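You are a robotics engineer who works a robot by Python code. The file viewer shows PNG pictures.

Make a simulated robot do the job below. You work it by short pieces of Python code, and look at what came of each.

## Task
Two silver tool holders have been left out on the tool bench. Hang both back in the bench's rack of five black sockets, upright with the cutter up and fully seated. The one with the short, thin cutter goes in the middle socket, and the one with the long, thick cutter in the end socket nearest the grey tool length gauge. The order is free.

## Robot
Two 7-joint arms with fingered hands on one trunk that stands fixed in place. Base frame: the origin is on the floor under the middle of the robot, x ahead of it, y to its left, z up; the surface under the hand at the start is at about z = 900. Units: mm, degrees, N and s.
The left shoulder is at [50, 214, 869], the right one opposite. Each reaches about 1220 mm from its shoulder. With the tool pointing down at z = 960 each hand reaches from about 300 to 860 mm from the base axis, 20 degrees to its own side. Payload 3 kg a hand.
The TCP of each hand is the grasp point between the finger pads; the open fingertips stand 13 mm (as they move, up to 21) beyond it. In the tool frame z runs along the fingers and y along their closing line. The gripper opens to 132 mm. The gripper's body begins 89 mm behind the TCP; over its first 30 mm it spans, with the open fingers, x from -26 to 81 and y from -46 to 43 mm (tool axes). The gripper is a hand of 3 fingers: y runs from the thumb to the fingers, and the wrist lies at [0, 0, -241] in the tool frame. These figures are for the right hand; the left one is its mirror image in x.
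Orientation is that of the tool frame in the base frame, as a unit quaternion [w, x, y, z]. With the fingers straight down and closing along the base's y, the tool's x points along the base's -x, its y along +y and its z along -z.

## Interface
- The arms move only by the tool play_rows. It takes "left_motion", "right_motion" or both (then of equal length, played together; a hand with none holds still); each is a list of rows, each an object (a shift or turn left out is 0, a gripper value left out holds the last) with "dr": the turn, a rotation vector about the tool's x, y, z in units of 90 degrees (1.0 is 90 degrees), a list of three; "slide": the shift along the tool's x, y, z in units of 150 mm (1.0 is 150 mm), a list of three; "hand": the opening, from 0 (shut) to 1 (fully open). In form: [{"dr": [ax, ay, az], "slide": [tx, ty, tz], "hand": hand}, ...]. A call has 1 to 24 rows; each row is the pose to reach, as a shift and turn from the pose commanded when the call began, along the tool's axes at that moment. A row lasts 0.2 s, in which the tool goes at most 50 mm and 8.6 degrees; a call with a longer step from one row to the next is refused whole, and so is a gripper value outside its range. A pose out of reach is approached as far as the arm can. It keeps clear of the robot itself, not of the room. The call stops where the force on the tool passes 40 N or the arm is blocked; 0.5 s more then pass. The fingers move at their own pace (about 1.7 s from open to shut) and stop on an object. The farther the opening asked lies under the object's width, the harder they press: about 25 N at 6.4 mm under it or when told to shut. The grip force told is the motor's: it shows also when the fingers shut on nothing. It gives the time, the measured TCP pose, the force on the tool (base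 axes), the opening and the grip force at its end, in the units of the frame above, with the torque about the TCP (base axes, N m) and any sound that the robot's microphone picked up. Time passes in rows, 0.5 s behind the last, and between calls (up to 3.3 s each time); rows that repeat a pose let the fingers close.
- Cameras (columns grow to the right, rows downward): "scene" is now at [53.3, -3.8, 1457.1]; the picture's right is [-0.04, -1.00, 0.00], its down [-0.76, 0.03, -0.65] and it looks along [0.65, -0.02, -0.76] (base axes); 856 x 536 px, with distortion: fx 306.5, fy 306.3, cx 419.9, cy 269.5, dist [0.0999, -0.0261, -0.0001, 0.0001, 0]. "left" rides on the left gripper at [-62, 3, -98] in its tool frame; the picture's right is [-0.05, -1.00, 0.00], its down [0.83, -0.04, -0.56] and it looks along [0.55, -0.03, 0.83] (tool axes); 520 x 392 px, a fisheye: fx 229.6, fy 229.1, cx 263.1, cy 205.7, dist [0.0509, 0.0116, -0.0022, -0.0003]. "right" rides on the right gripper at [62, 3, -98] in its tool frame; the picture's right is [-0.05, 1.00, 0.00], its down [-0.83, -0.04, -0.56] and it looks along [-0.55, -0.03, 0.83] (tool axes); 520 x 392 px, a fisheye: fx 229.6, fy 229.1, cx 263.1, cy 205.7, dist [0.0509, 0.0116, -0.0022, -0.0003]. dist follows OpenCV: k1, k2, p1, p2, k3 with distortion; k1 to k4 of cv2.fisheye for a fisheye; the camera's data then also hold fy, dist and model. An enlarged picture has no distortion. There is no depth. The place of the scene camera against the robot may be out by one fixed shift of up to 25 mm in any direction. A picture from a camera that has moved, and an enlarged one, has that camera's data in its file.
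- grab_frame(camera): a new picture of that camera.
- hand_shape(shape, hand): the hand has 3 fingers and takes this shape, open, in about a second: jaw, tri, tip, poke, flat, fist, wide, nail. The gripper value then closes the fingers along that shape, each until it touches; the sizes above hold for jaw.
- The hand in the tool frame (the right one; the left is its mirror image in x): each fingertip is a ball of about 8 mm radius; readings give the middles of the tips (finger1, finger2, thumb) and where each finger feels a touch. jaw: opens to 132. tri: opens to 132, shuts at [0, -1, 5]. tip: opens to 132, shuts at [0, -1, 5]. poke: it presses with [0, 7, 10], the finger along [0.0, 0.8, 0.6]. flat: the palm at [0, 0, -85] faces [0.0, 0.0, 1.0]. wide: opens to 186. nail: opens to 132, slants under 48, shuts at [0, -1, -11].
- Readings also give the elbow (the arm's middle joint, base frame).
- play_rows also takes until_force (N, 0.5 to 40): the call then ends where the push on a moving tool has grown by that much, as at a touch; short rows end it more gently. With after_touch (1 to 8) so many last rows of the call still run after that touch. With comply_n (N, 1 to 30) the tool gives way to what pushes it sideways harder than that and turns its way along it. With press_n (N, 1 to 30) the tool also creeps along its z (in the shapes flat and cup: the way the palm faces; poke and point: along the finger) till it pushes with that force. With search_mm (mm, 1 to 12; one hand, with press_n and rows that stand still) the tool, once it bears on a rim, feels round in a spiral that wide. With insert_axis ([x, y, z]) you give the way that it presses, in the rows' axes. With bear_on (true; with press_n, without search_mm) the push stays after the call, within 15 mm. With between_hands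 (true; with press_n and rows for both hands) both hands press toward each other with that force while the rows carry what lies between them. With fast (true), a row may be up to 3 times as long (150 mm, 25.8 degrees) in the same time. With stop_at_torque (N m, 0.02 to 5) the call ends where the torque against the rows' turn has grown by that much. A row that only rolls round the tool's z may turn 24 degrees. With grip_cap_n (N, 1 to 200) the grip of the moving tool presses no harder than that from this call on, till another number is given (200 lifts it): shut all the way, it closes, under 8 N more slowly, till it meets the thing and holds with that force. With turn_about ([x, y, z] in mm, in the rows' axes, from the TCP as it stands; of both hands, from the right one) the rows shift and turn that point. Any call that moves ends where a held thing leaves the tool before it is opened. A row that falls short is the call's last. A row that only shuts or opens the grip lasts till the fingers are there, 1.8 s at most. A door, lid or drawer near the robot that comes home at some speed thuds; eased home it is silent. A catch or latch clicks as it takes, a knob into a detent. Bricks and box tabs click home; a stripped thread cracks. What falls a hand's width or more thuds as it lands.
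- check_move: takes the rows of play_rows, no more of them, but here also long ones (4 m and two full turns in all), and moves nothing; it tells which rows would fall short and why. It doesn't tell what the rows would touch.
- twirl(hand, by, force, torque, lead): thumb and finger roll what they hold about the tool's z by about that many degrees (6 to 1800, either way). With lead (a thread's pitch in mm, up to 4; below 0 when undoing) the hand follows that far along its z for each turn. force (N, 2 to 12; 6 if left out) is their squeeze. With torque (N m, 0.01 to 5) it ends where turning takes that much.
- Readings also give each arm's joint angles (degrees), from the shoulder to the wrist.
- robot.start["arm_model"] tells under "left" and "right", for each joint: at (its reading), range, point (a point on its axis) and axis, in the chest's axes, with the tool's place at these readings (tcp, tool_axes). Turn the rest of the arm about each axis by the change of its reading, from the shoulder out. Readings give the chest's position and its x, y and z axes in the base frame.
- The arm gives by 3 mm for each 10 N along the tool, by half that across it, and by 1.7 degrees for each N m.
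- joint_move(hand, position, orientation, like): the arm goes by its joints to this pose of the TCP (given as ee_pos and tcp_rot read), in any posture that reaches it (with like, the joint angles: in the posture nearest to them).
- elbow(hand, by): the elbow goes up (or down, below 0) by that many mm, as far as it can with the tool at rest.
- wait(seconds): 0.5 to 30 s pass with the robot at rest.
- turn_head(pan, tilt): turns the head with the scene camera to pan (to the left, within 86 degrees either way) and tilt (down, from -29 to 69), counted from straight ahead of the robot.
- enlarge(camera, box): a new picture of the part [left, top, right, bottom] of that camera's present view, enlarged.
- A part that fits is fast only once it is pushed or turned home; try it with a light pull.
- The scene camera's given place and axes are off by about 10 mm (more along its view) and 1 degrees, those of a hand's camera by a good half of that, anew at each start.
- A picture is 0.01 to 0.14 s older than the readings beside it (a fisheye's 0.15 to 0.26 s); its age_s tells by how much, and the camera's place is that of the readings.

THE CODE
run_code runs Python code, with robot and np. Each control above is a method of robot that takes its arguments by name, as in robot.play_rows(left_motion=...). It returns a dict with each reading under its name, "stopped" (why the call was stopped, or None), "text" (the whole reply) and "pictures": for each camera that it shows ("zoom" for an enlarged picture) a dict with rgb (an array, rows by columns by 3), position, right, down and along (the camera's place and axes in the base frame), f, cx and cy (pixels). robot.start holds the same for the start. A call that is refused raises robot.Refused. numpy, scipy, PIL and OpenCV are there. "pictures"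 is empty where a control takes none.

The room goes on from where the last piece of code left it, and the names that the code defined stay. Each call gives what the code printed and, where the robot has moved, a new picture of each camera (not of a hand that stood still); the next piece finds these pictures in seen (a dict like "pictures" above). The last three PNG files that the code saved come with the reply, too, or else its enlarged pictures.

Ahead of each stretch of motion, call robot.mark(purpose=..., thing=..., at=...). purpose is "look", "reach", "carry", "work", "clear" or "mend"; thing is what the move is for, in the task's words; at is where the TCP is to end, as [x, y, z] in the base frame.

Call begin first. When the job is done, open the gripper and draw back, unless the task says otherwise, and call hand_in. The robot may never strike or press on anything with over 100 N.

Request:
begin()

```text
The code runs in /workdir/runs/start0.
time: 0.0
left_ee_pos: [522.4, 109.1, 1134.5]
left_tcp_rot: [0.0, 0.054, 0.999, 0.0]
left_ft_force: [0.0, 0.0, -0.2]
left_torque: [0.0, 0.04, -0.01]
left_width: 132.0
left_grasp_force: 0.0
left_shape: jaw
left_fingertips: [[-11.9, 73.6, 5.3], [11.6, 74.0, 5.2], [-1.0, -74.5, 3.6]]
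left_joint angles: [-12.5, 4.3, 0.0, 18.4, -0.1, 31.1, 96.4]
left_elbow: [281.3, 162.4, 1468.2]
right_ee_pos: [454.8, -278.9, 1184.5]
right_tcp_rot: [0.0, 0.053, 0.999, -0.001]
right_ft_force: [-0.4, 0.6, -0.6]
right_torque: [-0.02, -0.02, 0.02]
right_width: 131.9
right_grasp_force: 0.0
right_shape: jaw
right_fingertips: [[11.1, 73.7, 4.9], [-11.9, 74.5, 4.0], [-0.1, -75.2, 4.0]]
right_joint angles: [11.1, 0.9, -1.2, 19.4, 2.5, 33.2, -94.5]
right_elbow: [211.0, -233.9, 1497.7]
chest position: [-0.7, -0.5, 954.2]
chest axes: [[1.0, 0.0, 0.0], [0.0, 1.0, 0.0], [0.0, 0.0, 1.0]]
head pan, tilt: [-2.1, 49.6]
at 0 s; pictures: scene, right, left
```

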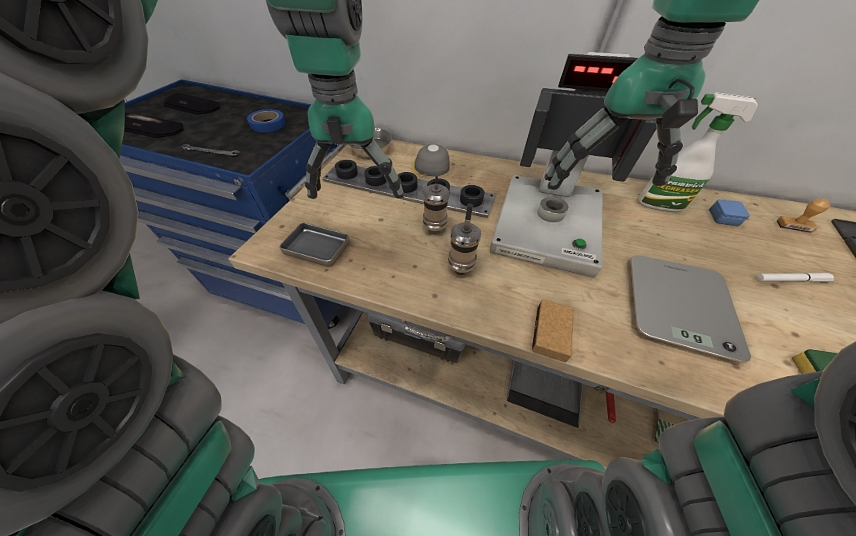

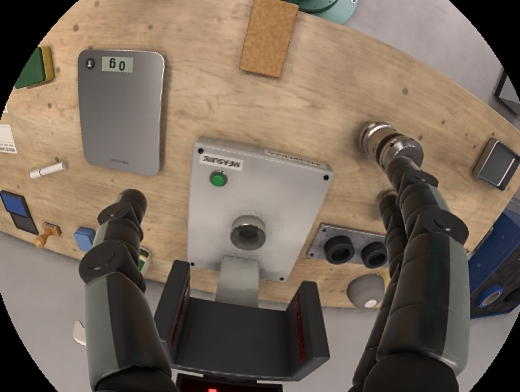

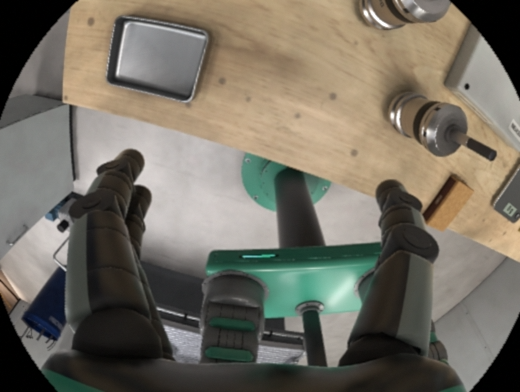

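```python
import json
s=robot.start
for k,v in s.items():
    if k not in('pictures','text'): print(k, v)
for c,p in s['pictures'].items():
    print(c,{k:v for k,v in p.items() if k!='rgb'})
z1=robot.enlarge(camera='scene',box=[400,160,520,290])
z2=robot.enlarge(camera='scene',box=[315,135,505,235])
for z in (z1,z2):
    print({k:v for k,v in z['pictures']['zoom'].items() if k!='rgb'}, z['pictures']['zoom']['rgb'].shape)
```

```text
stopped None
time 0.0
left_ee_pos [522.4, 109.1, 1134.5]
left_tcp_rot [0.0, 0.054, 0.999, 0.0]
left_ft_force [0.0, 0.0, -0.2]
left_torque [0.0, 0.04, -0.01]
left_width 132.0
left_grasp_force 0.0
left_shape jaw
left_fingertips [[-11.9, 73.6, 5.3], [11.6, 74.0, 5.2], [-1.0, -74.5, 3.6]]
left_joint angles [-12.5, 4.3, 0.0, 18.4, -0.1, 31.1, 96.4]
left_elbow [281.3, 162.4, 1468.2]
right_ee_pos [454.8, -278.9, 1184.5]
right_tcp_rot [0.0, 0.053, 0.999, -0.001]
right_ft_force [-0.4, 0.6, -0.6]
right_torque [-0.02, -0.02, 0.02]
right_width 131.9
right_grasp_force 0.0
right_shape jaw
right_fingertips [[11.1, 73.7, 4.9], [-11.9, 74.5, 4.0], [-0.1, -75.2, 4.0]]
right_joint angles [11.1, 0.9, -1.2, 19.4, 2.5, 33.2, -94.5]
right_elbow [211.0, -233.9, 1497.7]
chest position [-0.7, -0.5, 954.2]
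chest axes [[1.0, 0.0, 0.0], [0.0, 1.0, 0.0], [0.0, 0.0, 1.0]]
head pan, tilt [-2.1, 49.6]
arm_model {'left': {'at': [-12.49, 4.34, 0.03, 18.41, -0.06, 31.11, 96.36], 'range': [[-141.0, 141.0], [-24.0, 37.0], [-36.0, 36.0], [-17.0, 37.0], [-164.0, 164.0], [-39.0, 39.0], [-172.0, 172.0]], 'point': [[50.0, 213.8, -85.0], [66.7, 210.0, 150.4], [100.1, 202.7, 298.1], [280.6, 163.0, 513.5], [354.4, 146.7, 517.9], [521.9, 109.6, 421.5], [521.9, 109.6, 361.5]], 'axis': [[0.0, 0.0, 1.0], [0.649, 2.929, 0.0], [-1.9025, 0.4215, 0.4503], [0.8643, 3.9055, -0.0043], [-0.9747, 0.2157, -0.0583], [0.6481, 2.9292, -0.0002], [-0.0002, 0.0001, 1.0]], 'slides': [False, False, False, False, False, False, False], 'tcp': [521.9, 109.6, 180.2], 'tool_axes': [[-0.9943, 0.1065, -0.0002], [0.1065, 0.9943, -0.0001], [0.0002, -0.0001, -1.0]]}, 'right': {'at': [11.13, 0.91, -1.22, 19.41, 2.47, 33.21, -94.47], 'range': [[-141.0, 141.0], [-24.0, 37.0], [-36.0, 36.0], [-17.0, 37.0], [-164.0, 164.0], [-39.0, 39.0], [-172.0, 172.0]], 'point': [[50.0, -213.7, -85.0], [53.5, -214.4, 151.5], [60.9, -214.3, 302.8], [208.8, -232.7, 541.9], [282.2, -246.4, 554.6], [454.6, -278.7, 471.8], [454.6, -278.7, 411.8]], 'axis': [[0.0, 0.0, -1.0], [0.5789, 2.9436, 0.0], [1.9602, -0.3855, -0.0951], [0.7632, 3.9228, -0.1699], [0.9691, -0.1813, 0.1672], [0.5517, 2.9488, 0.0001], [-0.0001, 0.0, -1.0]], 'slides': [False, False, False, False, False, False, False], 'tcp': [454.6, -278.7, 230.5], 'tool_axes': [[-0.9943, 0.1067, 0.0001], [0.1067, 0.9943, 0.0], [-0.0001, 0.0, -1.0]]}}
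scene {'position': array([  53.3,   -3.8, 1457.1]), 'right': array([-0.0364, -0.9993,  0.    ]), 'down': array([-0.761 ,  0.0277, -0.6482]), 'along': array([ 0.6477, -0.0236, -0.7615]), 'f': 306.5, 'cx': 419.9, 'cy': 269.5, 'fy': 306.3, 'dist': array([ 0.0999, -0.0261, -0.0001,  0.0001,  0.    ]), 'model': 'radial', 'age_s': 0.054}
right {'position': array([ 392.8, -267.8, 1281.7]), 'right': array([0.1583, 0.9874, 0.0014]), 'down': array([ 0.8212, -0.1324,  0.5551]), 'along': array([ 0.5482, -0.0866, -0.8318]), 'f': 229.6, 'cx': 263.1, 'cy': 205.7, 'fy': 229.1, 'dist': array([ 0.0509,  0.0116, -0.0022, -0.0003]), 'model': 'fisheye', 'age_s': 0.191}
left {'position': array([ 583.3,  105.8, 1231.2]), 'right': array([-0.0542, -0.9985, -0.    ]), 'down': array([-0.8301,  0.0451,  0.5558]), 'along': array([-0.555 ,  0.0302, -0.8313]), 'f': 229.6, 'cx': 263.1, 'cy': 205.7, 'fy': 229.1, 'dist': array([ 0.0509,  0.0116, -0.0022, -0.0003]), 'model': 'fisheye', 'age_s': 0.167}
{'position': array([  53.3,   -3.8, 1457.1]), 'right': array([-0.0364, -0.9993,  0.    ]), 'down': array([-0.761 ,  0.0277, -0.6482]), 'along': array([ 0.6477, -0.0236, -0.7615]), 'f': 1278.1, 'cx': 262.8, 'cy': 451.1, 'age_s': 0.054} (537, 856, 3)
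{'position': array([  53.3,   -3.8, 1457.1]), 'right': array([-0.0364, -0.9993,  0.    ]), 'down': array([-0.761 ,  0.0277, -0.6482]), 'along': array([ 0.6477, -0.0236, -0.7615]), 'f': 1395.3, 'cx': 471.7, 'cy': 646.9, 'age_s': 0.054} (537, 856, 3)
at 0 s; pictures: 002_zoom.png, 003_zoom.png
```

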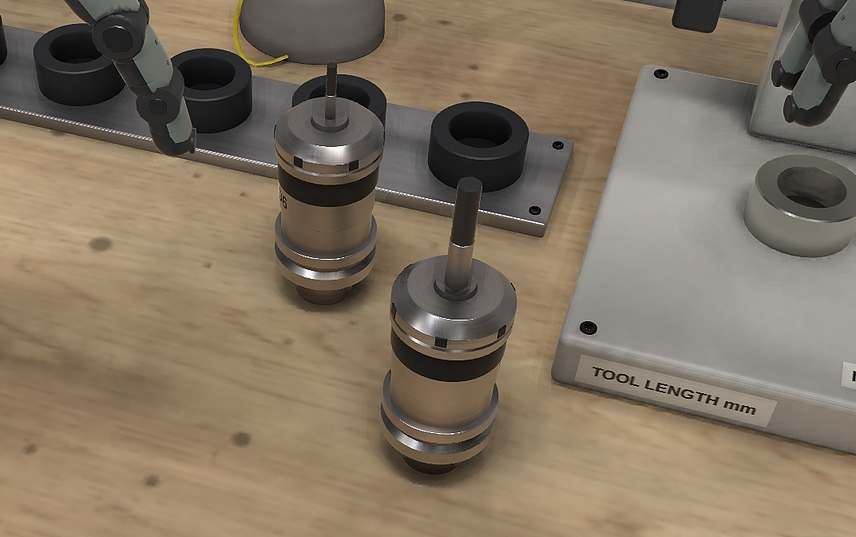

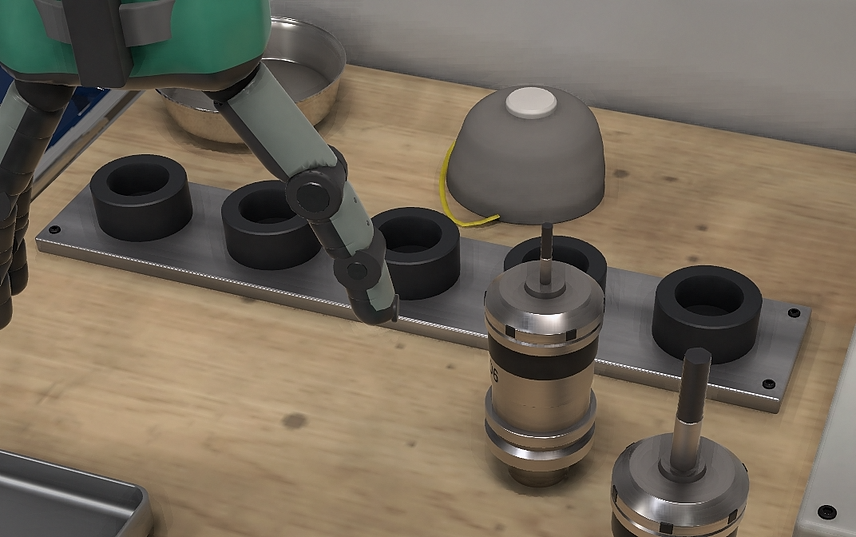

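```python
from PIL import Image
import cv2
Z={}
def zoom(name,cam,box):
    r=robot.enlarge(camera=cam,box=box)
    Z[name]=r['pictures']['zoom']
    p=Z[name]
    print(name,{k:(np.round(v,4).tolist() if k!='rgb' else v.shape) for k,v in p.items() if k!='model'})
    return p
zoom('R1','right',[335,100,455,200])
zoom('R2','right',[295,205,415,295])
zoom('L1','left',[370,70,510,180])
```

```text
R1 {'position': [392.8, -267.8, 1281.7], 'right': [0.1583, 0.9874, 0.0014], 'down': [0.8212, -0.1324, 0.5551], 'along': [0.5482, -0.0866, -0.8318], 'f': 646.2, 'cx': -208.4, 'cy': 469.0, 'age_s': 0.191, 'rgb': (520, 520, 3)}
R2 {'position': [392.8, -267.8, 1281.7], 'right': [0.1583, 0.9874, 0.0014], 'down': [0.8212, -0.1324, 0.5551], 'along': [0.5482, -0.0866, -0.8318], 'f': 794.5, 'cx': -111.1, 'cy': 75.5, 'age_s': 0.191, 'rgb': (520, 520, 3)}
L1 {'position': [583.3, 105.8, 1231.2], 'right': [-0.0542, -0.9985, -0.0], 'down': [-0.8301, 0.0451, 0.5558], 'along': [-0.555, 0.0302, -0.8313], 'f': 256.8, 'cx': -31.0, 'cy': 550.6, 'age_s': 0.167, 'rgb': (520, 520, 3)}
at 0 s; pictures: 004_zoom.png, 005_zoom.png, 006_zoom.png
```

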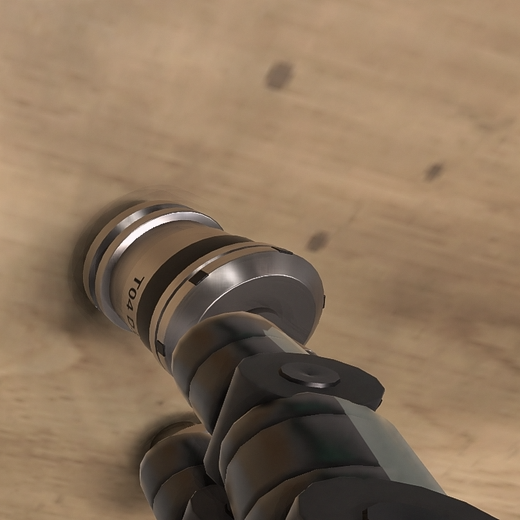

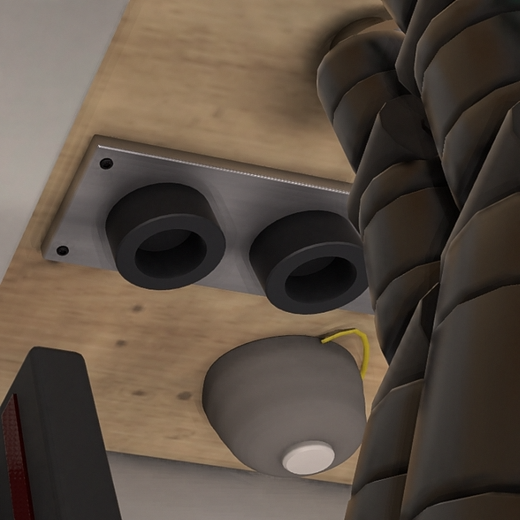

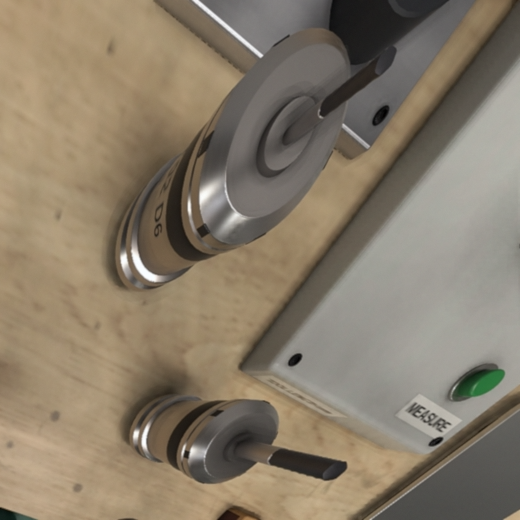

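```python
Z['S1']=z1['pictures']['zoom'];Z['S2']=z2['pictures']['zoom']
def ray(p,u,v):
    if 'dist' in p and p.get('dist') is not None:
        K=np.array([[p['f'],0,p['cx']],[0,p.get('fy',p['f']),p['cy']],[0,0,1.]])
        pt=np.array([[[u,v]]],float)
        if p['model']=='fisheye': x,y=cv2.fisheye.undistortPoints(pt,K,np.array(p['dist'],float))[0,0]
        else: x,y=cv2.undistortPoints(pt,K,np.array(p['dist'],float))[0,0]
    else:
        x=(u-p['cx'])/p['f'];y=(v-p['cy'])/p['f']
    d=np.array(p['along'])+x*np.array(p['right'])+y*np.array(p['down'])
    return np.array(p['position'],float),d/np.linalg.norm(d)
def proj(p,X):
    X=np.atleast_2d(X)-np.array(p['position'])
    c=np.stack([X@p['right'],X@p['down'],X@p['along']],1)
    if 'dist' in p and p.get('dist') is not None:
        K=np.array([[p['f'],0,p['cx']],[0,p.get('fy',p['f']),p['cy']],[0,0,1.]])
        if p['model']=='fisheye': return cv2.fisheye.projectPoints(c[:,None,:].copy(),np.zeros(3),np.zeros(3),K,np.array(p['dist'],float))[0][:,0]
        return cv2.projectPoints(c,np.zeros(3),np.zeros(3),K,np.array(p['dist'],float))[0][:,0]
    return np.stack([p['cx']+p['f']*c[:,0]/c[:,2],p['cy']+p['f']*c[:,1]/c[:,2]],1)
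def onz(p,u,v,z):
    o,d=ray(p,u,v);return o+d*(z-o[2])/d[2]
def tri(*obs):
    A=np.zeros((3,3));b=np.zeros(3);rs=[]
    for p,u,v in obs:
        o,d=ray(p,u,v);M=np.eye(3)-np.outer(d,d);A+=M;b+=M@o;rs.append((o,M))
    X=np.linalg.solve(A,b)
    return np.round(X,1),[round(float(np.linalg.norm(M@(X-o))),1) for o,M in rs]
S1,S2,R1,R2,L1=[Z[k] for k in('S1','S2','R1','R2','L1')]
R0=s['pictures']['right'];L0=s['pictures']['left'];S0=s['pictures']['scene']
print('thin tip',tri((S1,332,65),(L1,386,60)))
print('thick tip',tri((S1,469,184),(L1,337,469)))
print('thin collet',tri((S1,330,115),(L1,291,135)))
print('thick collet',tri((S1,456,283),(L1,240,450)))
print('rack screw near',tri((S1,534.5,210),(L1,381,115),(R2,106,163)), tri((L1,381,115),(R2,106,163)))
print('rack screw far',tri((S1,557.5,145),(R2,62,250)))
print('end socket',tri((S1,479,124),(R2,170,253)))
print('gauge screw',tri((S1,588,327),(L1,295,359),(R0,326,177.5)),tri((L1,295,359),(R0,326,177.5)))
print('button',tri((S0,580,242.5),(L1,483,383),(R0,218.5,179.5)),tri((L1,483,383),(R0,218.5,179.5)))
print('knot',tri((S1,241,438),(L1,55,416),(R1,317,241)),tri((L1,55,416),(R1,317,241)))
print('knot',tri((S1,152,481),(L1,77,489),(R1,279,75)))
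for nm,(u,v) in dict(s1=(139,178),s2=(269,204),s3=(411,232),s4=(555,261),s5=(709,292)).items():
    print(nm,onz(S2,u,v,935))
```

```text
thin tip (array([ 678.3,  -62.5, 1048.3]), [5.2, 5.2])
thick tip (array([ 528.8, -114.4, 1080.2]), [5.2, 5.2])
thin collet (array([ 676.7,  -61.7, 1016.2]), [5.8, 5.8])
thick collet (array([ 526.8, -113.3, 1019.3]), [6.8, 6.8])
rack screw near (array([ 718. , -195.5,  914.6]), [12.7, 6.2, 8.0]) (array([ 719.1, -187.6,  914.5]), [1.0, 1.0])
rack screw far (array([ 746.7, -222.3,  948.8]), [2.9, 2.9])
end socket (array([ 735.8, -166.4,  972.3]), [1.1, 1.1])
gauge screw (array([ 578.6, -197.9,  941.1]), [12.5, 6.5, 8.5]) (array([ 580.4, -189.7,  939.9]), [2.2, 2.2])
button (array([ 551.7, -376.2,  947.1]), [11.7, 4.1, 8.8]) (array([ 552.7, -368.2,  946.5]), [2.1, 2.1])
knot (array([537.5,   3.7, 903.5]), [12.7, 8.1, 8.5]) (array([539.3,  11.8, 903.2]), [4.1, 4.1])
knot (array([462.3,  -3.6, 925.4]), [46.4, 16.5, 36.7])
s1 [929.23362197 193.42046438 935.        ]
s2 [893.68815734 102.15113112 935.        ]
s3 [857.04894682   6.88150581 935.        ]
s4 [820.89892391 -85.33039704 935.        ]
s5 [ 784.05957182 -179.33985542  935.        ]
at 0 s; pictures: none, as the robot has not moved
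```

```python
zoom('S3','scene',[480,170,620,280])
zoom('S4','scene',[270,140,420,275])
zoom('R3','right',[180,120,345,290])
```

```text
S3 {'position': [53.3, -3.8, 1457.1], 'right': [-0.0364, -0.9993, 0.0], 'down': [-0.761, 0.0277, -0.6482], 'along': [0.6477, -0.0236, -0.7615], 'f': 1512.5, 'cx': -195.1, 'cy': 484.7, 'age_s': 0.054, 'rgb': (537, 856, 3)}
S4 {'position': [53.3, -3.8, 1457.1], 'right': [-0.0364, -0.9993, 0.0], 'down': [-0.761, 0.0277, -0.6482], 'along': [0.6477, -0.0236, -0.7615], 'f': 1237.1, 'cx': 724.0, 'cy': 514.4, 'age_s': 0.054, 'rgb': (537, 856, 3)}
R3 {'position': [392.8, -267.8, 1281.7], 'right': [0.1583, 0.9874, 0.0014], 'down': [0.8212, -0.1324, 0.5551], 'along': [0.5482, -0.0866, -0.8318], 'f': 647.5, 'cx': 261.7, 'cy': 262.1, 'age_s': 0.191, 'rgb': (520, 520, 3)}
at 0 s; pictures: 007_zoom.png, 008_zoom.png, 009_zoom.png
```

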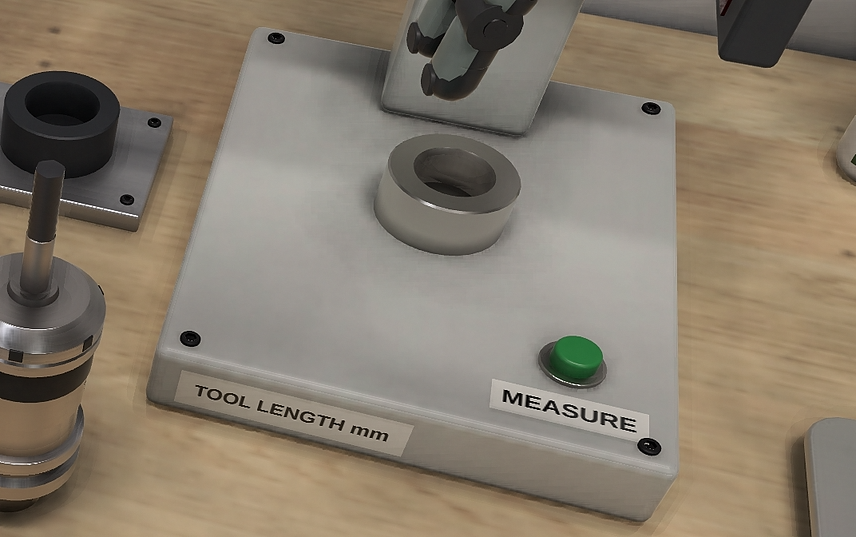

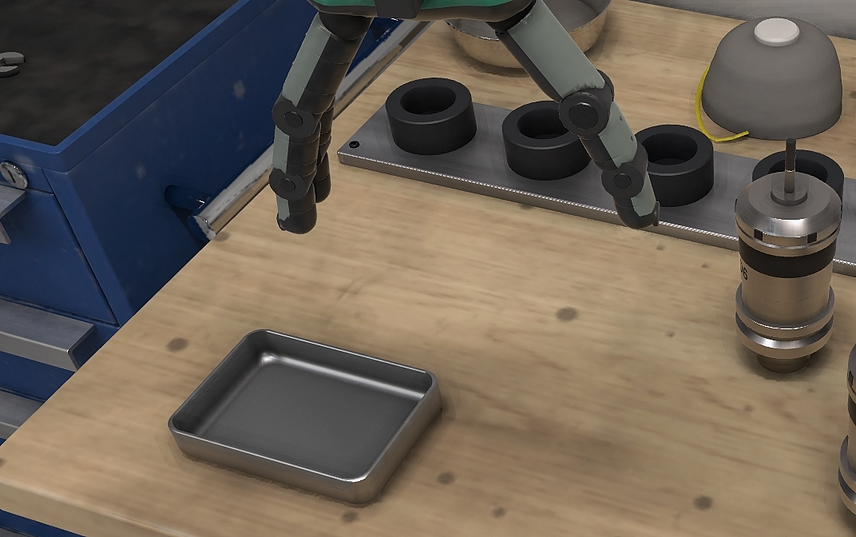

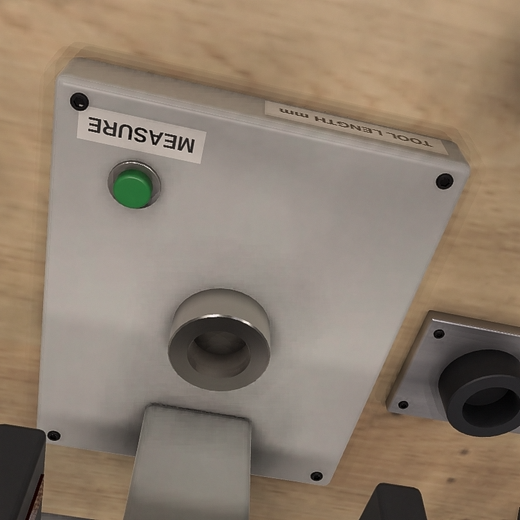

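```python
zoom('L2','left',[95,5,225,115])
zoom('R4','right',[440,120,520,200])
zoom('S5','scene',[520,90,710,200])
```

```text
L2 {'position': [583.3, 105.8, 1231.2], 'right': [-0.0542, -0.9985, -0.0], 'down': [-0.8301, 0.0451, 0.5558], 'along': [-0.555, 0.0302, -0.8313], 'f': 525.3, 'cx': 611.9, 'cy': 735.7, 'age_s': 0.167, 'rgb': (520, 520, 3)}
R4 {'position': [392.8, -267.8, 1281.7], 'right': [0.1583, 0.9874, 0.0014], 'down': [0.8212, -0.1324, 0.5551], 'along': [0.5482, -0.0866, -0.8318], 'f': 558.5, 'cx': -517.5, 'cy': 441.6, 'age_s': 0.191, 'rgb': (520, 520, 3)}
S5 {'position': [53.3, -3.8, 1457.1], 'right': [-0.0364, -0.9993, 0.0], 'down': [-0.761, 0.0277, -0.6482], 'along': [0.6477, -0.0236, -0.7615], 'f': 1492.5, 'cx': -469.9, 'cy': 848.7, 'age_s': 0.054, 'rgb': (537, 856, 3)}
at 0 s; pictures: 010_zoom.png, 011_zoom.png, 012_zoom.png
```

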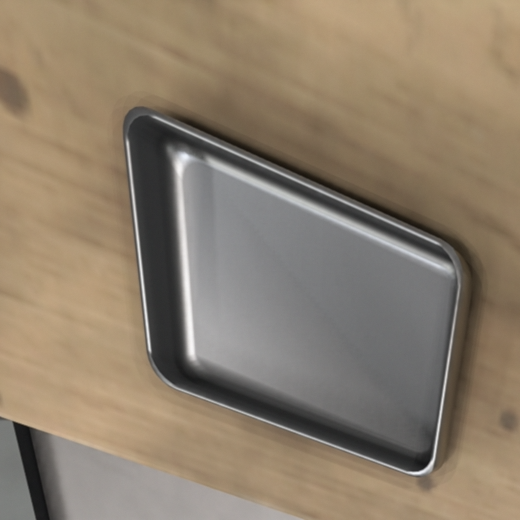

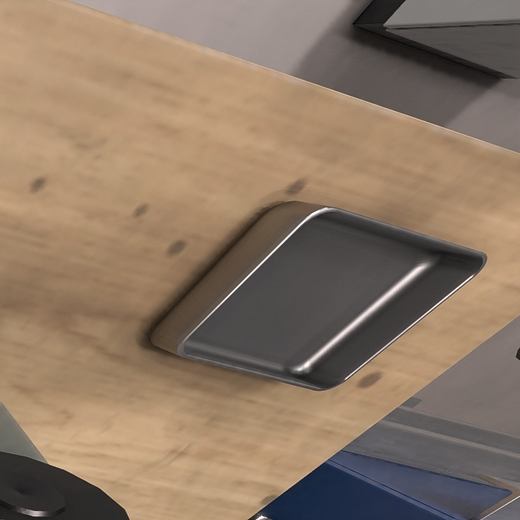

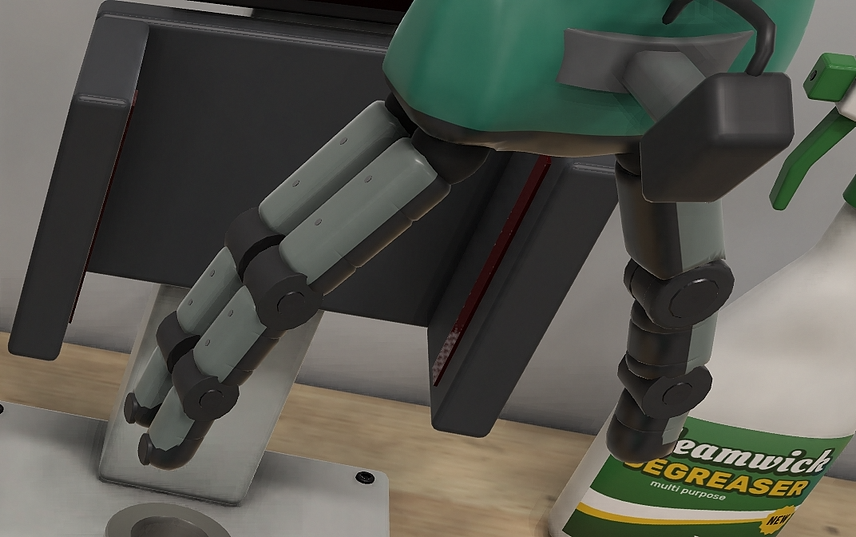

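```python
from scipy.optimize import least_squares
from scipy.spatial.transform import Rotation as Rot
def Rq(q): return Rot.from_quat([q[1],q[2],q[3],q[0]]).as_matrix()
Z['R0']=R0;Z['L0']=L0;Z['S0']=S0
# meta: which camera, and tool pose when taken
META={}
def pose(r,h): return np.array(r[h+'_ee_pos'],float),Rq(r[h+'_tcp_rot'])
for k in Z:
    META[k]=('scene',None) if k[0]=='S' else (('right',pose(s,'right')) if k[0]=='R' else ('left',pose(s,'left')))
OBS={
'G1':[('S3',190,339),('L1',295,359),('R3',444,181)],
'G2':[('S3',649,446),('L1',436,441),('R3',79,101)],
'G3':[('S3',276,38),('R3',316,476)],
'G4':[('S3',651,108),('R3',53,436)],
'btn':[('S3',577,351),('R3',132,190)],
'gsock':[('S3',454,172.5),('R3',219,353)],
'rs1':[('S3',127,199.5),('R2',106,163),('L1',381,115)],
'rs2':[('S3',154,123),('R2',62,250)],
's5':[('S3',62,103),('R2',170,253)],
'K4':[('S4',446,478),('R4',177,248),('L2',508,420)],
'K5':[('S4',349,517),('R4',296,187),('L2',424,483)],
'K6':[('S4',177,345),('R4',369,380),('L2',10,92)],
'K7':[('S4',499,512),('R4',141,210)],
'valve':[('S2',531,101),('R2',308,459)],
'thin_tip':[('S1',332,65),('L1',386,60)],
'thick_tip':[('S1',469,184),('L1',337,469)],
}
def tipsw(r,h):
    p,R=pose(r,h);return p+np.array(r[h+'_fingertips'])@R.T
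tl=tipsw(s,'left');tr=tipsw(s,'right')
print(tl,tr)
KNOWN=[('S4',638,213,tl[2]),('S4',297,218,tl[1]),('S5',168,450,tr[0]),('S5',640,440,tr[2])]
for k,u,v,X in KNOWN: print(k,u,v,proj(Z[k],X))
print(proj(Z['S4'],tl),proj(Z['S5'],tr))
CAL={c:np.zeros(6) for c in('scene','left','right')}
def corr(k,cal=None):
    cal=cal or CAL
    p=dict(Z[k]);c,tp=META[k];v=cal[c]
    B=np.eye(3) if tp is None else tp[1]
    dR=Rot.from_rotvec(B@np.radians(v[3:])).as_matrix()
    p['position']=np.array(p['position'])+B@v[:3]
    M=np.array([p['right'],p['down'],p['along']],float)
    U,_,Vt=np.linalg.svd(M);M=U@Vt
    p['right'],p['down'],p['along']=dR@M[0],dR@M[1],dR@M[2]
    return p
```

```text
[[ 542.16423889  180.98841952 1129.2       ]
 [ 518.84428259  183.91922797 1129.3       ]
 [ 515.36358339   34.92629279 1130.9       ]] [[ 451.55985386 -204.44916972 1179.45170087]
 [ 474.51548644 -206.0854537  1180.35253799]
 [ 446.94223914 -353.69628481 1180.65014643]]
S4 638 213 [[598.38557866 199.64199998]]
S4 297 218 [[261.19019299 205.30878804]]
S5 168 450 [[115.65748027 443.67756018]]
S5 640 440 [[586.53025641 438.95049524]]
[[278.32759928 174.593945  ]
 [261.19019299 205.30878804]
 [598.38557866 199.64199998]] [[115.65748027 443.67756018]
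 [101.04901489 400.1582166 ]
 [586.53025641 438.95049524]]
at 0 s; pictures: none, as the robot has not moved
```

```python
def bundle(extra=None,verbose=True):
    names=list(OBS)
    X0=np.array([tri(*[(corr(k),u,v) for k,u,v in OBS[n]])[0] for n in names])
    cams=['scene','left','right']
    sig={'scene':[16,16,16,.8,.8,.8],'left':[3.5,3.5,3.5,.45,.45,.45],'right':[3.5,3.5,3.5,.45,.45,.45]}
    def unpack(x): return {c:x[6*i:6*i+6] for i,c in enumerate(cams)},dict(zip(names,x[18:].reshape(-1,3)))
    def res(x,det=False):
        cal,P=unpack(x);C={k:corr(k,cal) for k in Z if k in META};r=[];D={}
        def e(k,u,v,X):
            o,d=ray(C[k],u,v);w=X-o;w=w/np.linalg.norm(w);return np.cross(d,w)
        for n in names:
            D[n]=[]
            for k,u,v in OBS[n]:
                ee=e(k,u,v,P[n])/0.0015;r+=list(ee);D[n].append(round(float(np.linalg.norm(ee)),1))
        for k,u,v,X in KNOWN: r+=list(e(k,u,v,X)/0.005)
        for c in cams: r+=list(cal[c]/sig[c])
        ks=[P[n][2] for n in names if n[0]=='K']
        r+=list((np.array(ks)-np.mean(ks))/0.5); r.append((np.mean(ks)-900)/4)
        gs=[P[n][2] for n in names if n[0]=='G']; r+=list((np.array(gs)-np.mean(gs))/0.5)
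        r.append((P['rs1'][2]-P['rs2'][2])/.5)
        if extra: r+=list(extra(P,C))
        return D if det else np.array(r)
    x0=np.concatenate([np.concatenate([CAL[c] for c in cams]),X0.ravel()])
    sol=least_squares(res,x0,loss='soft_l1',x_scale='jac')
    cal,P=unpack(sol.x);CAL.update(cal);D=res(sol.x,True)
    if verbose:
        for c in cams: print(c,np.round(cal[c],2))
        for n in names: print(n,np.round(P[n],1),D[n])
    return P
P=bundle()
zs=P['s5'][2]
for nm,(u,v) in dict(s1=(139,178),s2=(269,204),s3=(411,232),s4=(555,261),s5=(709,292)).items():
    print(nm,onz(corr('S2'),u,v,zs).round(1))
print('thin collet',tri((corr('S1'),330,115),(corr('L1'),291,135)))
print('thick collet',tri((corr('S1'),456,283),(corr('L1'),240,450)))
```

```text
scene [ 4.34 17.54  3.36  0.39  0.12 -0.39]
left [ 1.29 -0.36 -5.96 -0.33 -0.12 -0.13]
right [-4.3  -0.96  1.35  0.36 -0.09  0.3 ]
G1 [ 582.3 -194.   940.5] [0.2, 0.2, 0.1]
G2 [ 501.7 -388.7  940.6] [0.3, 0.2, 0.1]
G3 [ 834.3 -298.7  940.5] [0.1, 0.0]
G4 [ 754.8 -493.5  940.5] [0.3, 0.2]
btn [ 553.9 -371.7  950.9] [0.4, 0.2]
gsock [ 667.2 -343.1  969. ] [0.1, 0.0]
rs1 [ 723.2 -192.9  912.5] [0.2, 0.1, 0.0]
rs2 [ 793.1 -222.1  912.5] [0.2, 0.1]
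s5 [ 776.7 -161.2  939.9] [0.3, 0.1]
K4 [569.6 165.4 900.2] [0.3, 0.2, 0.1]
K5 [540.8 219.6 900.2] [0.0, 0.2, 0.1]
K6 [699.8 358.4 900.2] [0.4, 0.2, 0.2]
K7 [539.9 130.8 900.3] [0.3, 0.2]
valve [980.8 -64.5 960.5] [0.0, 0.0]
thin_tip [ 669.6  -47.8 1062.2] [0.4, 0.1]
thick_tip [ 529.1  -99.6 1089.2] [0.3, 0.1]
s1 [930.4 207.8 939.9]
s2 [893.5 117.  939.9]
s3 [855.5  22.5 939.9]
s4 [818.2 -68.8 939.9]
s5 [ 780.2 -161.7  939.9]
thin collet (array([ 668.9,  -47.7, 1030.5]), [0.4, 0.4])
thick collet (array([ 526.6,  -99.2, 1029.4]), [0.6, 0.6])
at 0 s; pictures: none, as the robot has not moved
```

```python
def zoomS(name,box):
    zoom(name,'scene',box);META[name]=('scene',None)
zoomS('S6',[440,200,490,282])
zoomS('S7',[412,170,460,240])
zoomS('S8',[385,160,495,220])
def overlay(k,circles,fn,scale=2,pts=None):
    p=corr(k);im=np.array(Image.fromarray(np.asarray(Z[k]['rgb']).astype(np.uint8)).resize((Z[k]['rgb'].shape[1]*scale,Z[k]['rgb'].shape[0]*scale),Image.BICUBIC))
    t=np.linspace(0,2*np.pi,73)
    for (x,y,z,r) in circles:
        uv=(proj(p,np.stack([x+r*np.cos(t),y+r*np.sin(t),z+0*t],1))+.5)*scale-.5
        for a in uv: cv2.circle(im,(int(round(a[0])),int(round(a[1]))),1,(0,255,0),-1)
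    if fn: Image.fromarray(im).save(fn)
    return im
```

```text
S6 {'position': [53.3, -3.8, 1457.1], 'right': [-0.0364, -0.9993, 0.0], 'down': [-0.761, 0.0277, -0.6482], 'along': [0.6477, -0.0236, -0.7615], 'f': 2014.2, 'cx': 133.1, 'cy': 454.5, 'age_s': 0.054, 'rgb': (537, 856, 3)}
S7 {'position': [53.3, -3.8, 1457.1], 'right': [-0.0364, -0.9993, 0.0], 'down': [-0.761, 0.0277, -0.6482], 'along': [0.6477, -0.0236, -0.7615], 'f': 2380.3, 'cx': 303.2, 'cy': 765.2, 'age_s': 0.054, 'rgb': (537, 856, 3)}
S8 {'position': [53.3, -3.8, 1457.1], 'right': [-0.0364, -0.9993, 0.0], 'down': [-0.761, 0.0277, -0.6482], 'along': [0.6477, -0.0236, -0.7615], 'f': 2401.0, 'cx': 272.3, 'cy': 884.6, 'age_s': 0.054, 'rgb': (537, 856, 3)}
at 0 s; pictures: 013_zoom.png, 014_zoom.png, 015_zoom.png
```

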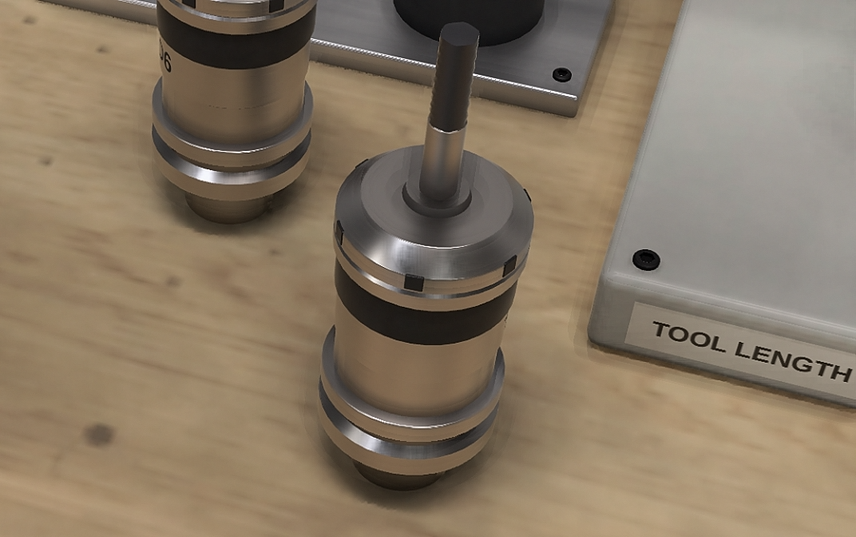

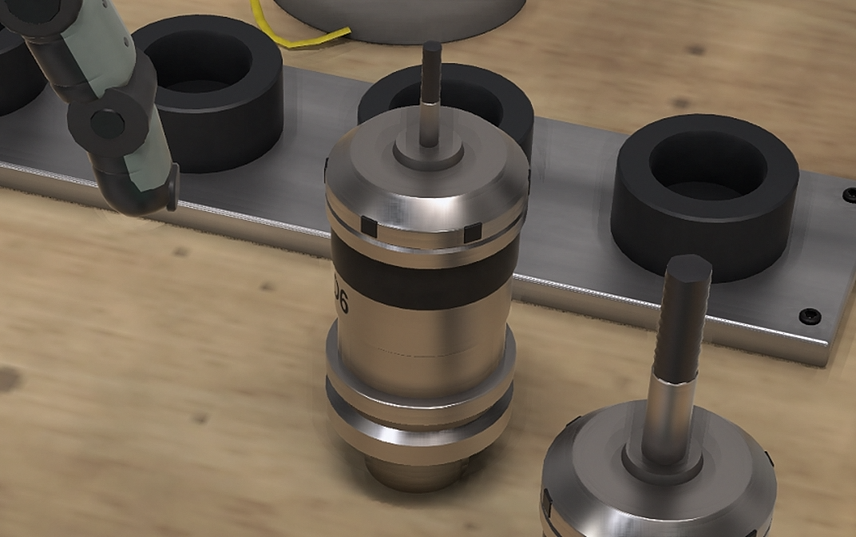

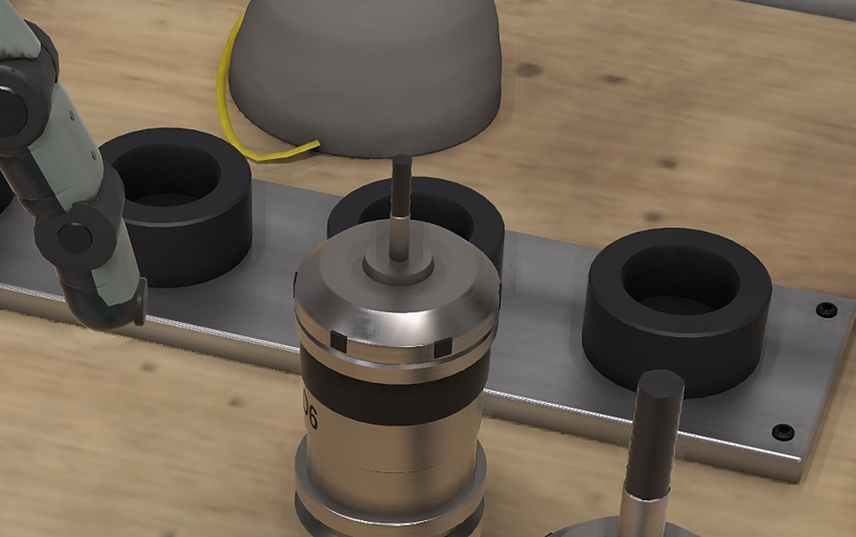

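```python
def near_edge_z(k,u,v,c,r):
    # ray hit on a vertical cylinder (near side)
    o,d=ray(corr(k),u,v);oc=o[:2]-np.array(c);a=d[:2]@d[:2];b=oc@d[:2];cc=oc@oc-r*r
    t=(-b-np.sqrt(b*b-a*cc))/a;return (o+t*d)[2]
def side_r(k,u,v,c):
    o,d=ray(corr(k),u,v);n=np.array([-d[1],d[0]]);n/=np.linalg.norm(n)
    t=-((o[:2]-c)@d[:2])/(d[:2]@d[:2]);return round(float((o[:2]-c)@n),1),round(float((o+t*d)[2]),1)
A=np.array([669.5,-47.8]);B=np.array([528.5,-99.5])
for nm,a,b in [('nut',(326,185),(530,190)),('body',(333,262),(516,270)),('body',(338,335),(505,345)),('flange',(326,392),(513,400)),('shank',(365,462),(469,465))]:
    print('thin',nm,side_r('S7',*a,A),side_r('S7',*b,A))
for nm,a,b in [('nut',(335,205),(534,222)),('body',(335,290),(512,305)),('flange',(318,400),(499,415)),('shank',(355,468),(447,472))]:
    print('thick',nm,side_r('S6',*a,B),side_r('S6',*b,B))
for nm,v,r in [('top',203,23.5),('nut up',232,31.5),('groove',248,31.5),('nut low',268,30.5),('black low',309,28.5),('flange top',407,31.5),('fl',422,31.5),('fl',446,31.5),('flange bot',465,31.5),('shank bot',491,17)]:
    print(nm,near_edge_z('S7',422,v,A,r))
# sockets
for nm,pts in dict(outer=[(588,277),(772,290),(676,228),(680,336)],inner=[(621,276),(740,282),(679,243),(682,315)]).items():
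    X=np.array([onz(corr('S8'),u,v,940) for u,v in pts]);print(nm,X.round(1).tolist(),np.linalg.norm(X[0]-X[1]),np.linalg.norm(X[2]-X[3]))
prof=[(900,16),(929,31.5),(950,31.5),(1007,31.5),(1018,31.5),(1026,23.5),(1030,10.5)]
a=overlay('S7',[(*A,z,r) for z,r in prof]+[(777.5,-161.3,940,33),(777.5,-161.3,940,21),(777.5,-161.3,910,33),(777.5,-161.3,910,18),(852.5,23,940,33),(852.5,23,940,21)],'o1.png')
a=overlay('S6',[(*B,z,r) for z,r in prof],'o2.png')
```

```text
thin nut (31.0, 1013.7) (-32.2, 1014.1)
thin body (28.7, 984.0) (-29.7, 983.1)
thin body (27.0, 954.2) (-28.0, 952.3)
thin flange (30.9, 929.9) (-32.0, 929.2)
thin shank (17.4, 897.8) (-18.7, 898.1)
thick nut (31.2, 1018.2) (-31.9, 1021.7)
thick body (28.5, 979.8) (-30.1, 983.9)
thick flange (30.7, 924.3) (-33.0, 930.0)
thick shank (14.8, 888.3) (-18.6, 893.7)
top 1024.1456636651944
nut up 1019.5629867213132
groove 1013.6728030450463
nut low 1005.4252151729177
black low 988.0949063930294
flange top 950.7839398130567
fl 944.4084135726234
fl 934.0348521166534
flange bot 925.6677532230257
shank bot 900.3109404338524
outer [[779.9, -128.1, 940.0], [768.7, -192.9, 940.0], [808.2, -164.3, 940.0], [743.8, -155.9, 940.0]] 65.77821745710327 64.96278374815533
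inner [[779.9, -140.1, 940.0], [774.1, -182.3, 940.0], [798.9, -164.0, 940.0], [755.8, -158.5, 940.0]] 42.62331248782903 43.403604856833525
at 0 s; pictures: o1.png, o2.png
```

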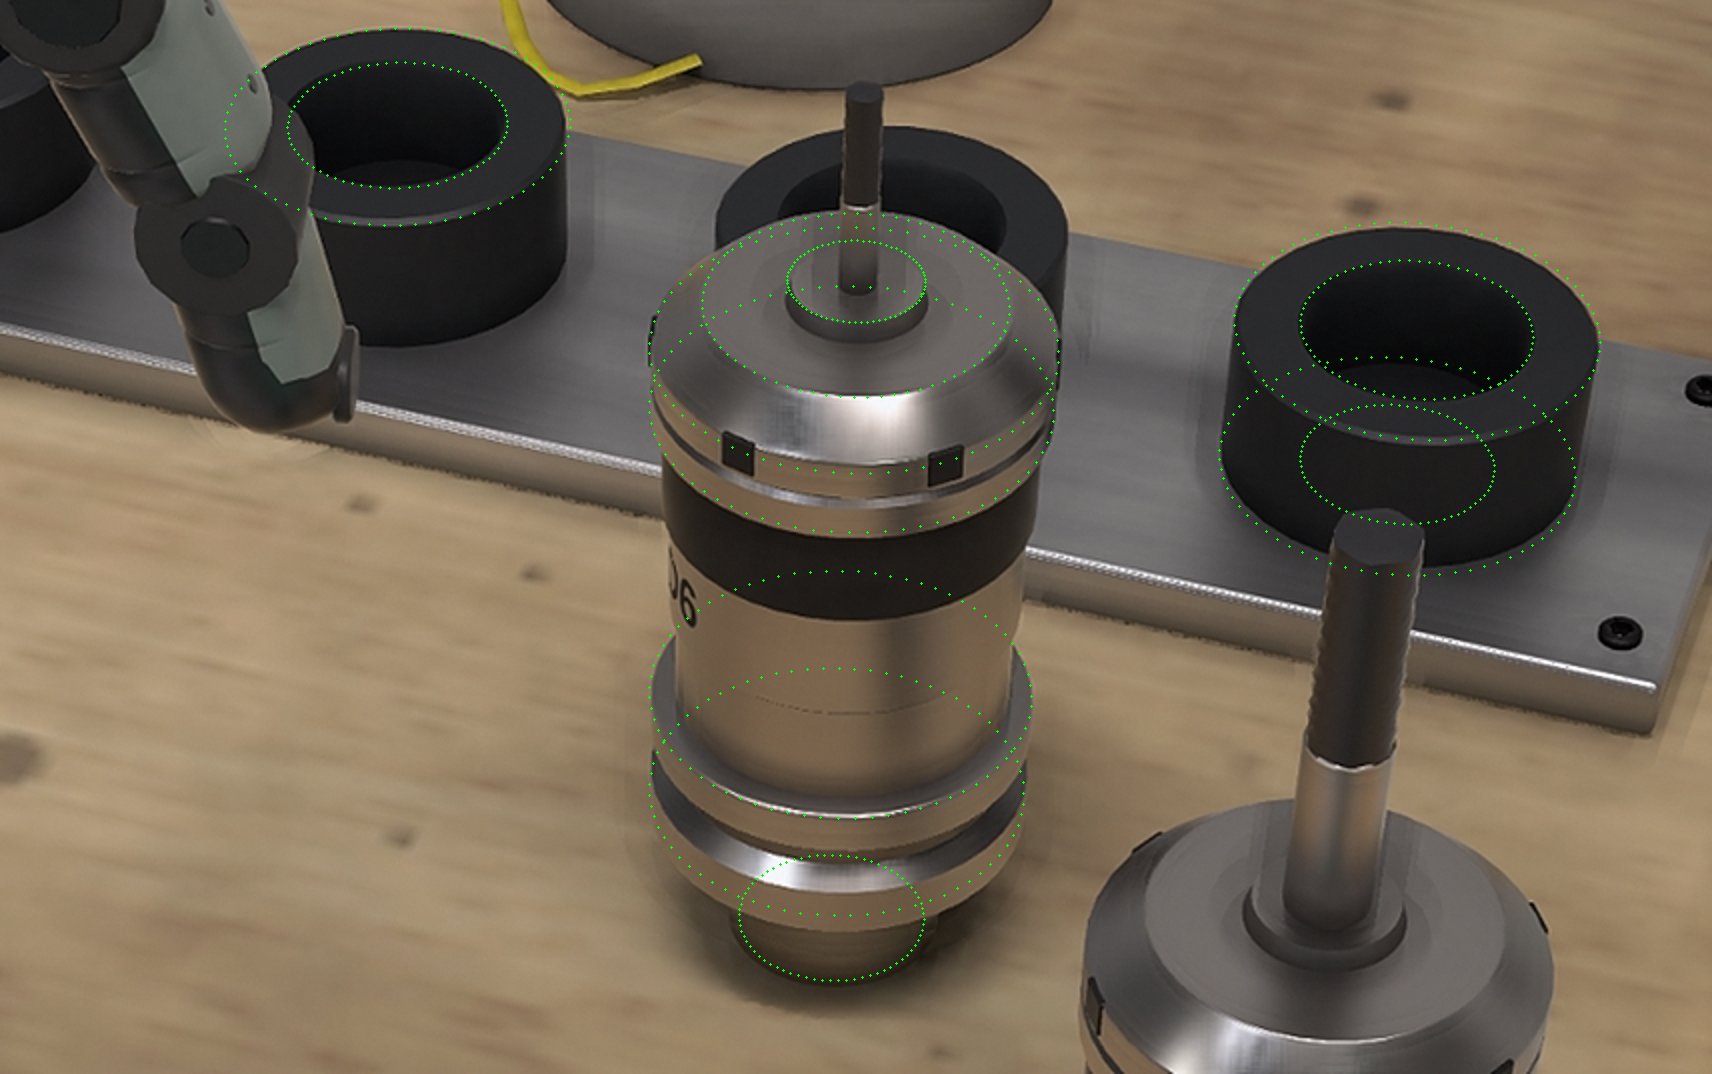

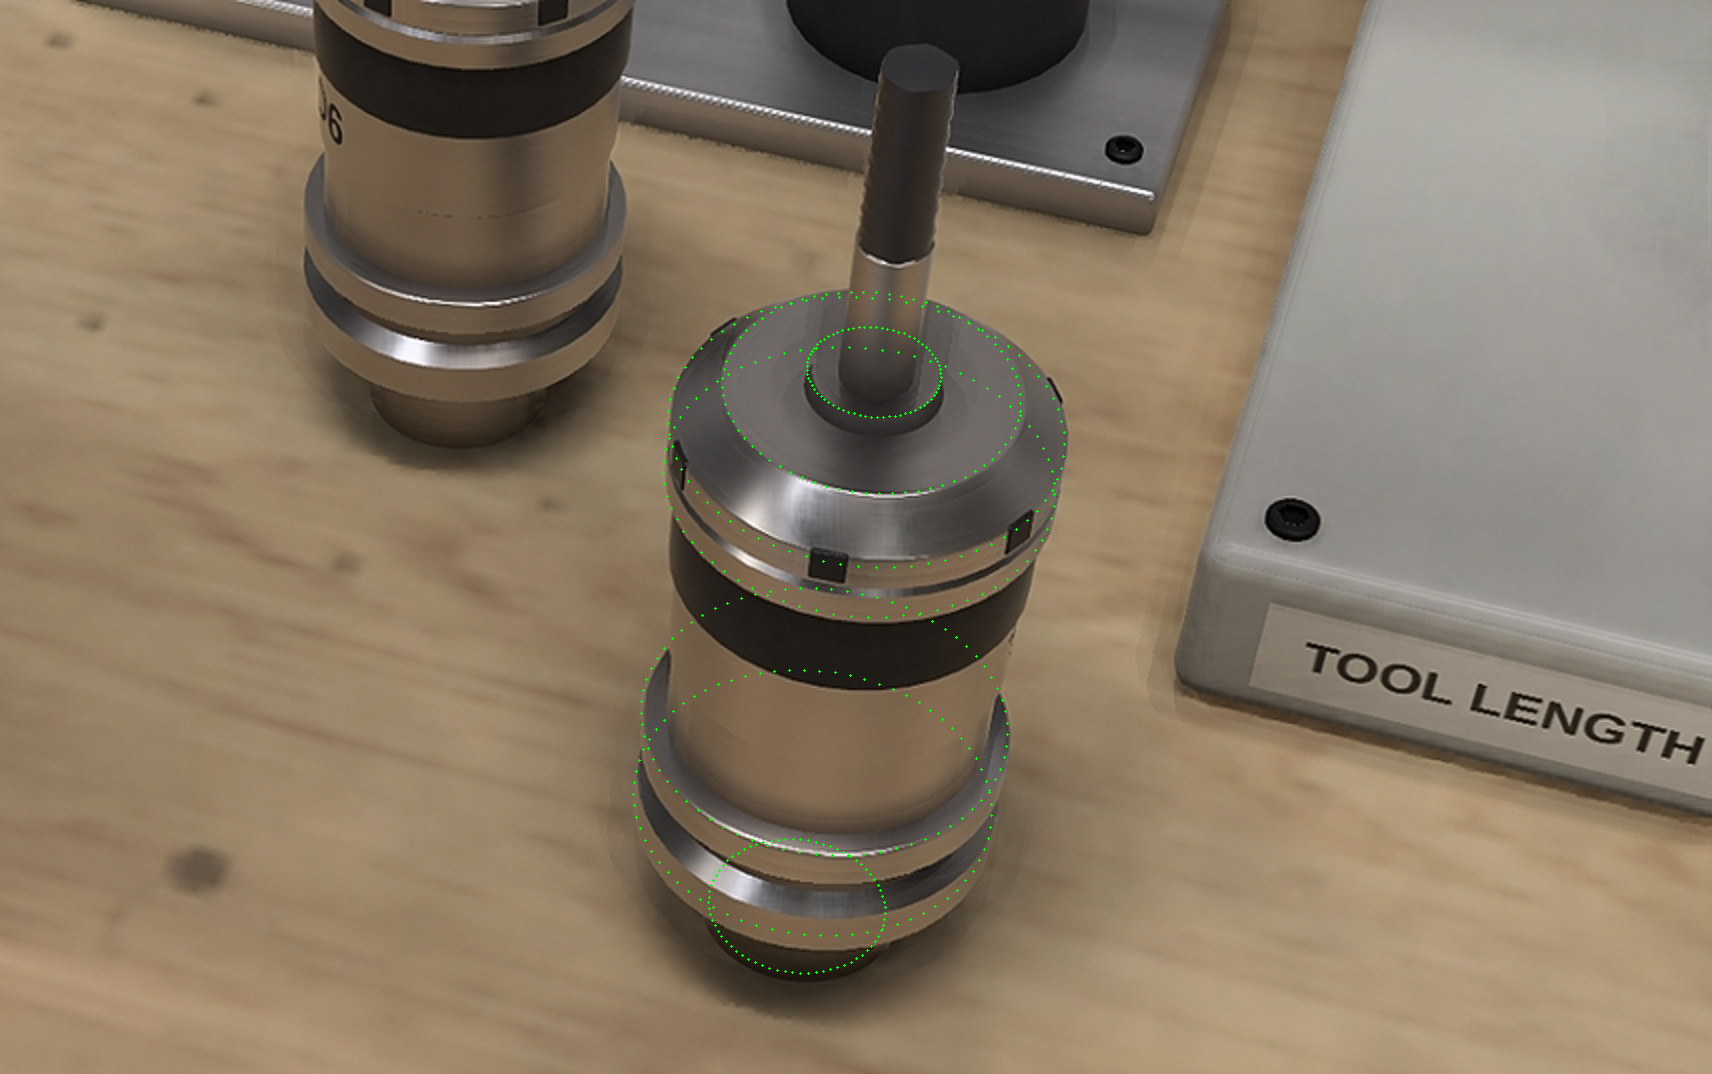

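```python
print('fork L tip',tri((corr('S5'),32,357),(corr('R3'),399,487)))
print('fork R tip',tri((corr('S5'),462,432),(corr('R3'),20,428)))
A=np.array([669.3,-48.3]);B=np.array([528.0,-100.3]);SK5=np.array([777.0,-161.2]);SK3=np.array([852.3,23.5])
def Rtool(head,tilt):
    h=np.radians(head);t=np.radians(tilt)
    f=np.array([np.cos(h),np.sin(h),0]);y=np.array([-np.sin(h),np.cos(h),0])
    z=f*np.sin(t)+np.array([0,0,-1])*np.cos(t)
    return np.stack([np.cross(y,z),y,z],1)
def row(p0,R0_,p,R,hand=None):
    d={'dr':(Rot.from_matrix(R0_.T@R).as_rotvec()/(np.pi/2)).tolist(),'slide':(R0_.T@(p-p0)/150).tolist()}
    if hand is not None: d['hand']=float(hand)
    return d
CMD={'right':pose(s,'right'),'left':pose(s,'left')}
def chk(poses,h='right'):
    r=robot.check_move(**{h+'_motion':[row(*CMD[h],np.array(p,float),R) for p,R in poses]});print(r['text']);return r
for th in (40,50,58):
    print('--- tilt',th)
    Rb=Rtool(13,th);R5=Rtool(2,th);Ra=Rtool(15,th);R3_=Rtool(16,th)
    g=lambda c,z,R,back=0:np.array([*c,z])-R[:,2]*(9+back)
    chk([(g(B,978,Rb,90),Rb),(g(B,978,Rb),Rb),(g(B,1045,Rb),Rb),(g(SK5,1045,R5),R5),(g(SK5,992,R5),R5),(g(SK5,992,R5,100),R5),(g(A,978,Ra,100),Ra),(g(A,978,Ra),Ra),(g(A,1045,Ra),Ra),(g(SK3,1045,R3_),R3_),(g(SK3,992,R3_),R3_),(g(SK3,992,R3_,120),R3_)])
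```

```text
fork L tip (array([ 678.8, -247.2, 1072.4]), [0.6, 0.6])
fork R tip (array([ 607. , -419.5, 1073.3]), [0.5, 0.5])
--- tilt 40
right hand would fall short: row 1, 2 (row 1: joint 4 at its end (1 is at the shoulder); short by 6.0 mm and 1.0 degrees; another posture of the arm reaches the last pose)
right fingertips at the last pose, as now bent (base frame): [[747.0, 70.0, 1080.0], [764.0, 75.0, 1095.0], [796.0, -71.0, 1088.0]]
--- tilt 50
right hand would fall short: row 1, 2, 3 (row 1: joint 4 at its end (1 is at the shoulder); short by 48.0 mm and 12.0 degrees; another posture of the arm reaches the last pose)
right fingertips at the last pose, as now bent (base frame): [[733.0, 67.0, 1063.0], [748.0, 71.0, 1081.0], [781.0, -75.0, 1072.0]]
--- tilt 58
right hand would fall short: row 1, 2, 3, 4, 7, 8 (row 1: joint 4 at its end (1 is at the shoulder); short by 72.0 mm and 20.0 degrees; another posture of the arm reaches the last pose)
right fingertips at the last pose, as now bent (base frame): [[725.0, 64.0, 1048.0], [737.0, 68.0, 1068.0], [771.0, -78.0, 1058.0]]
at 0 s; pictures: scene
```

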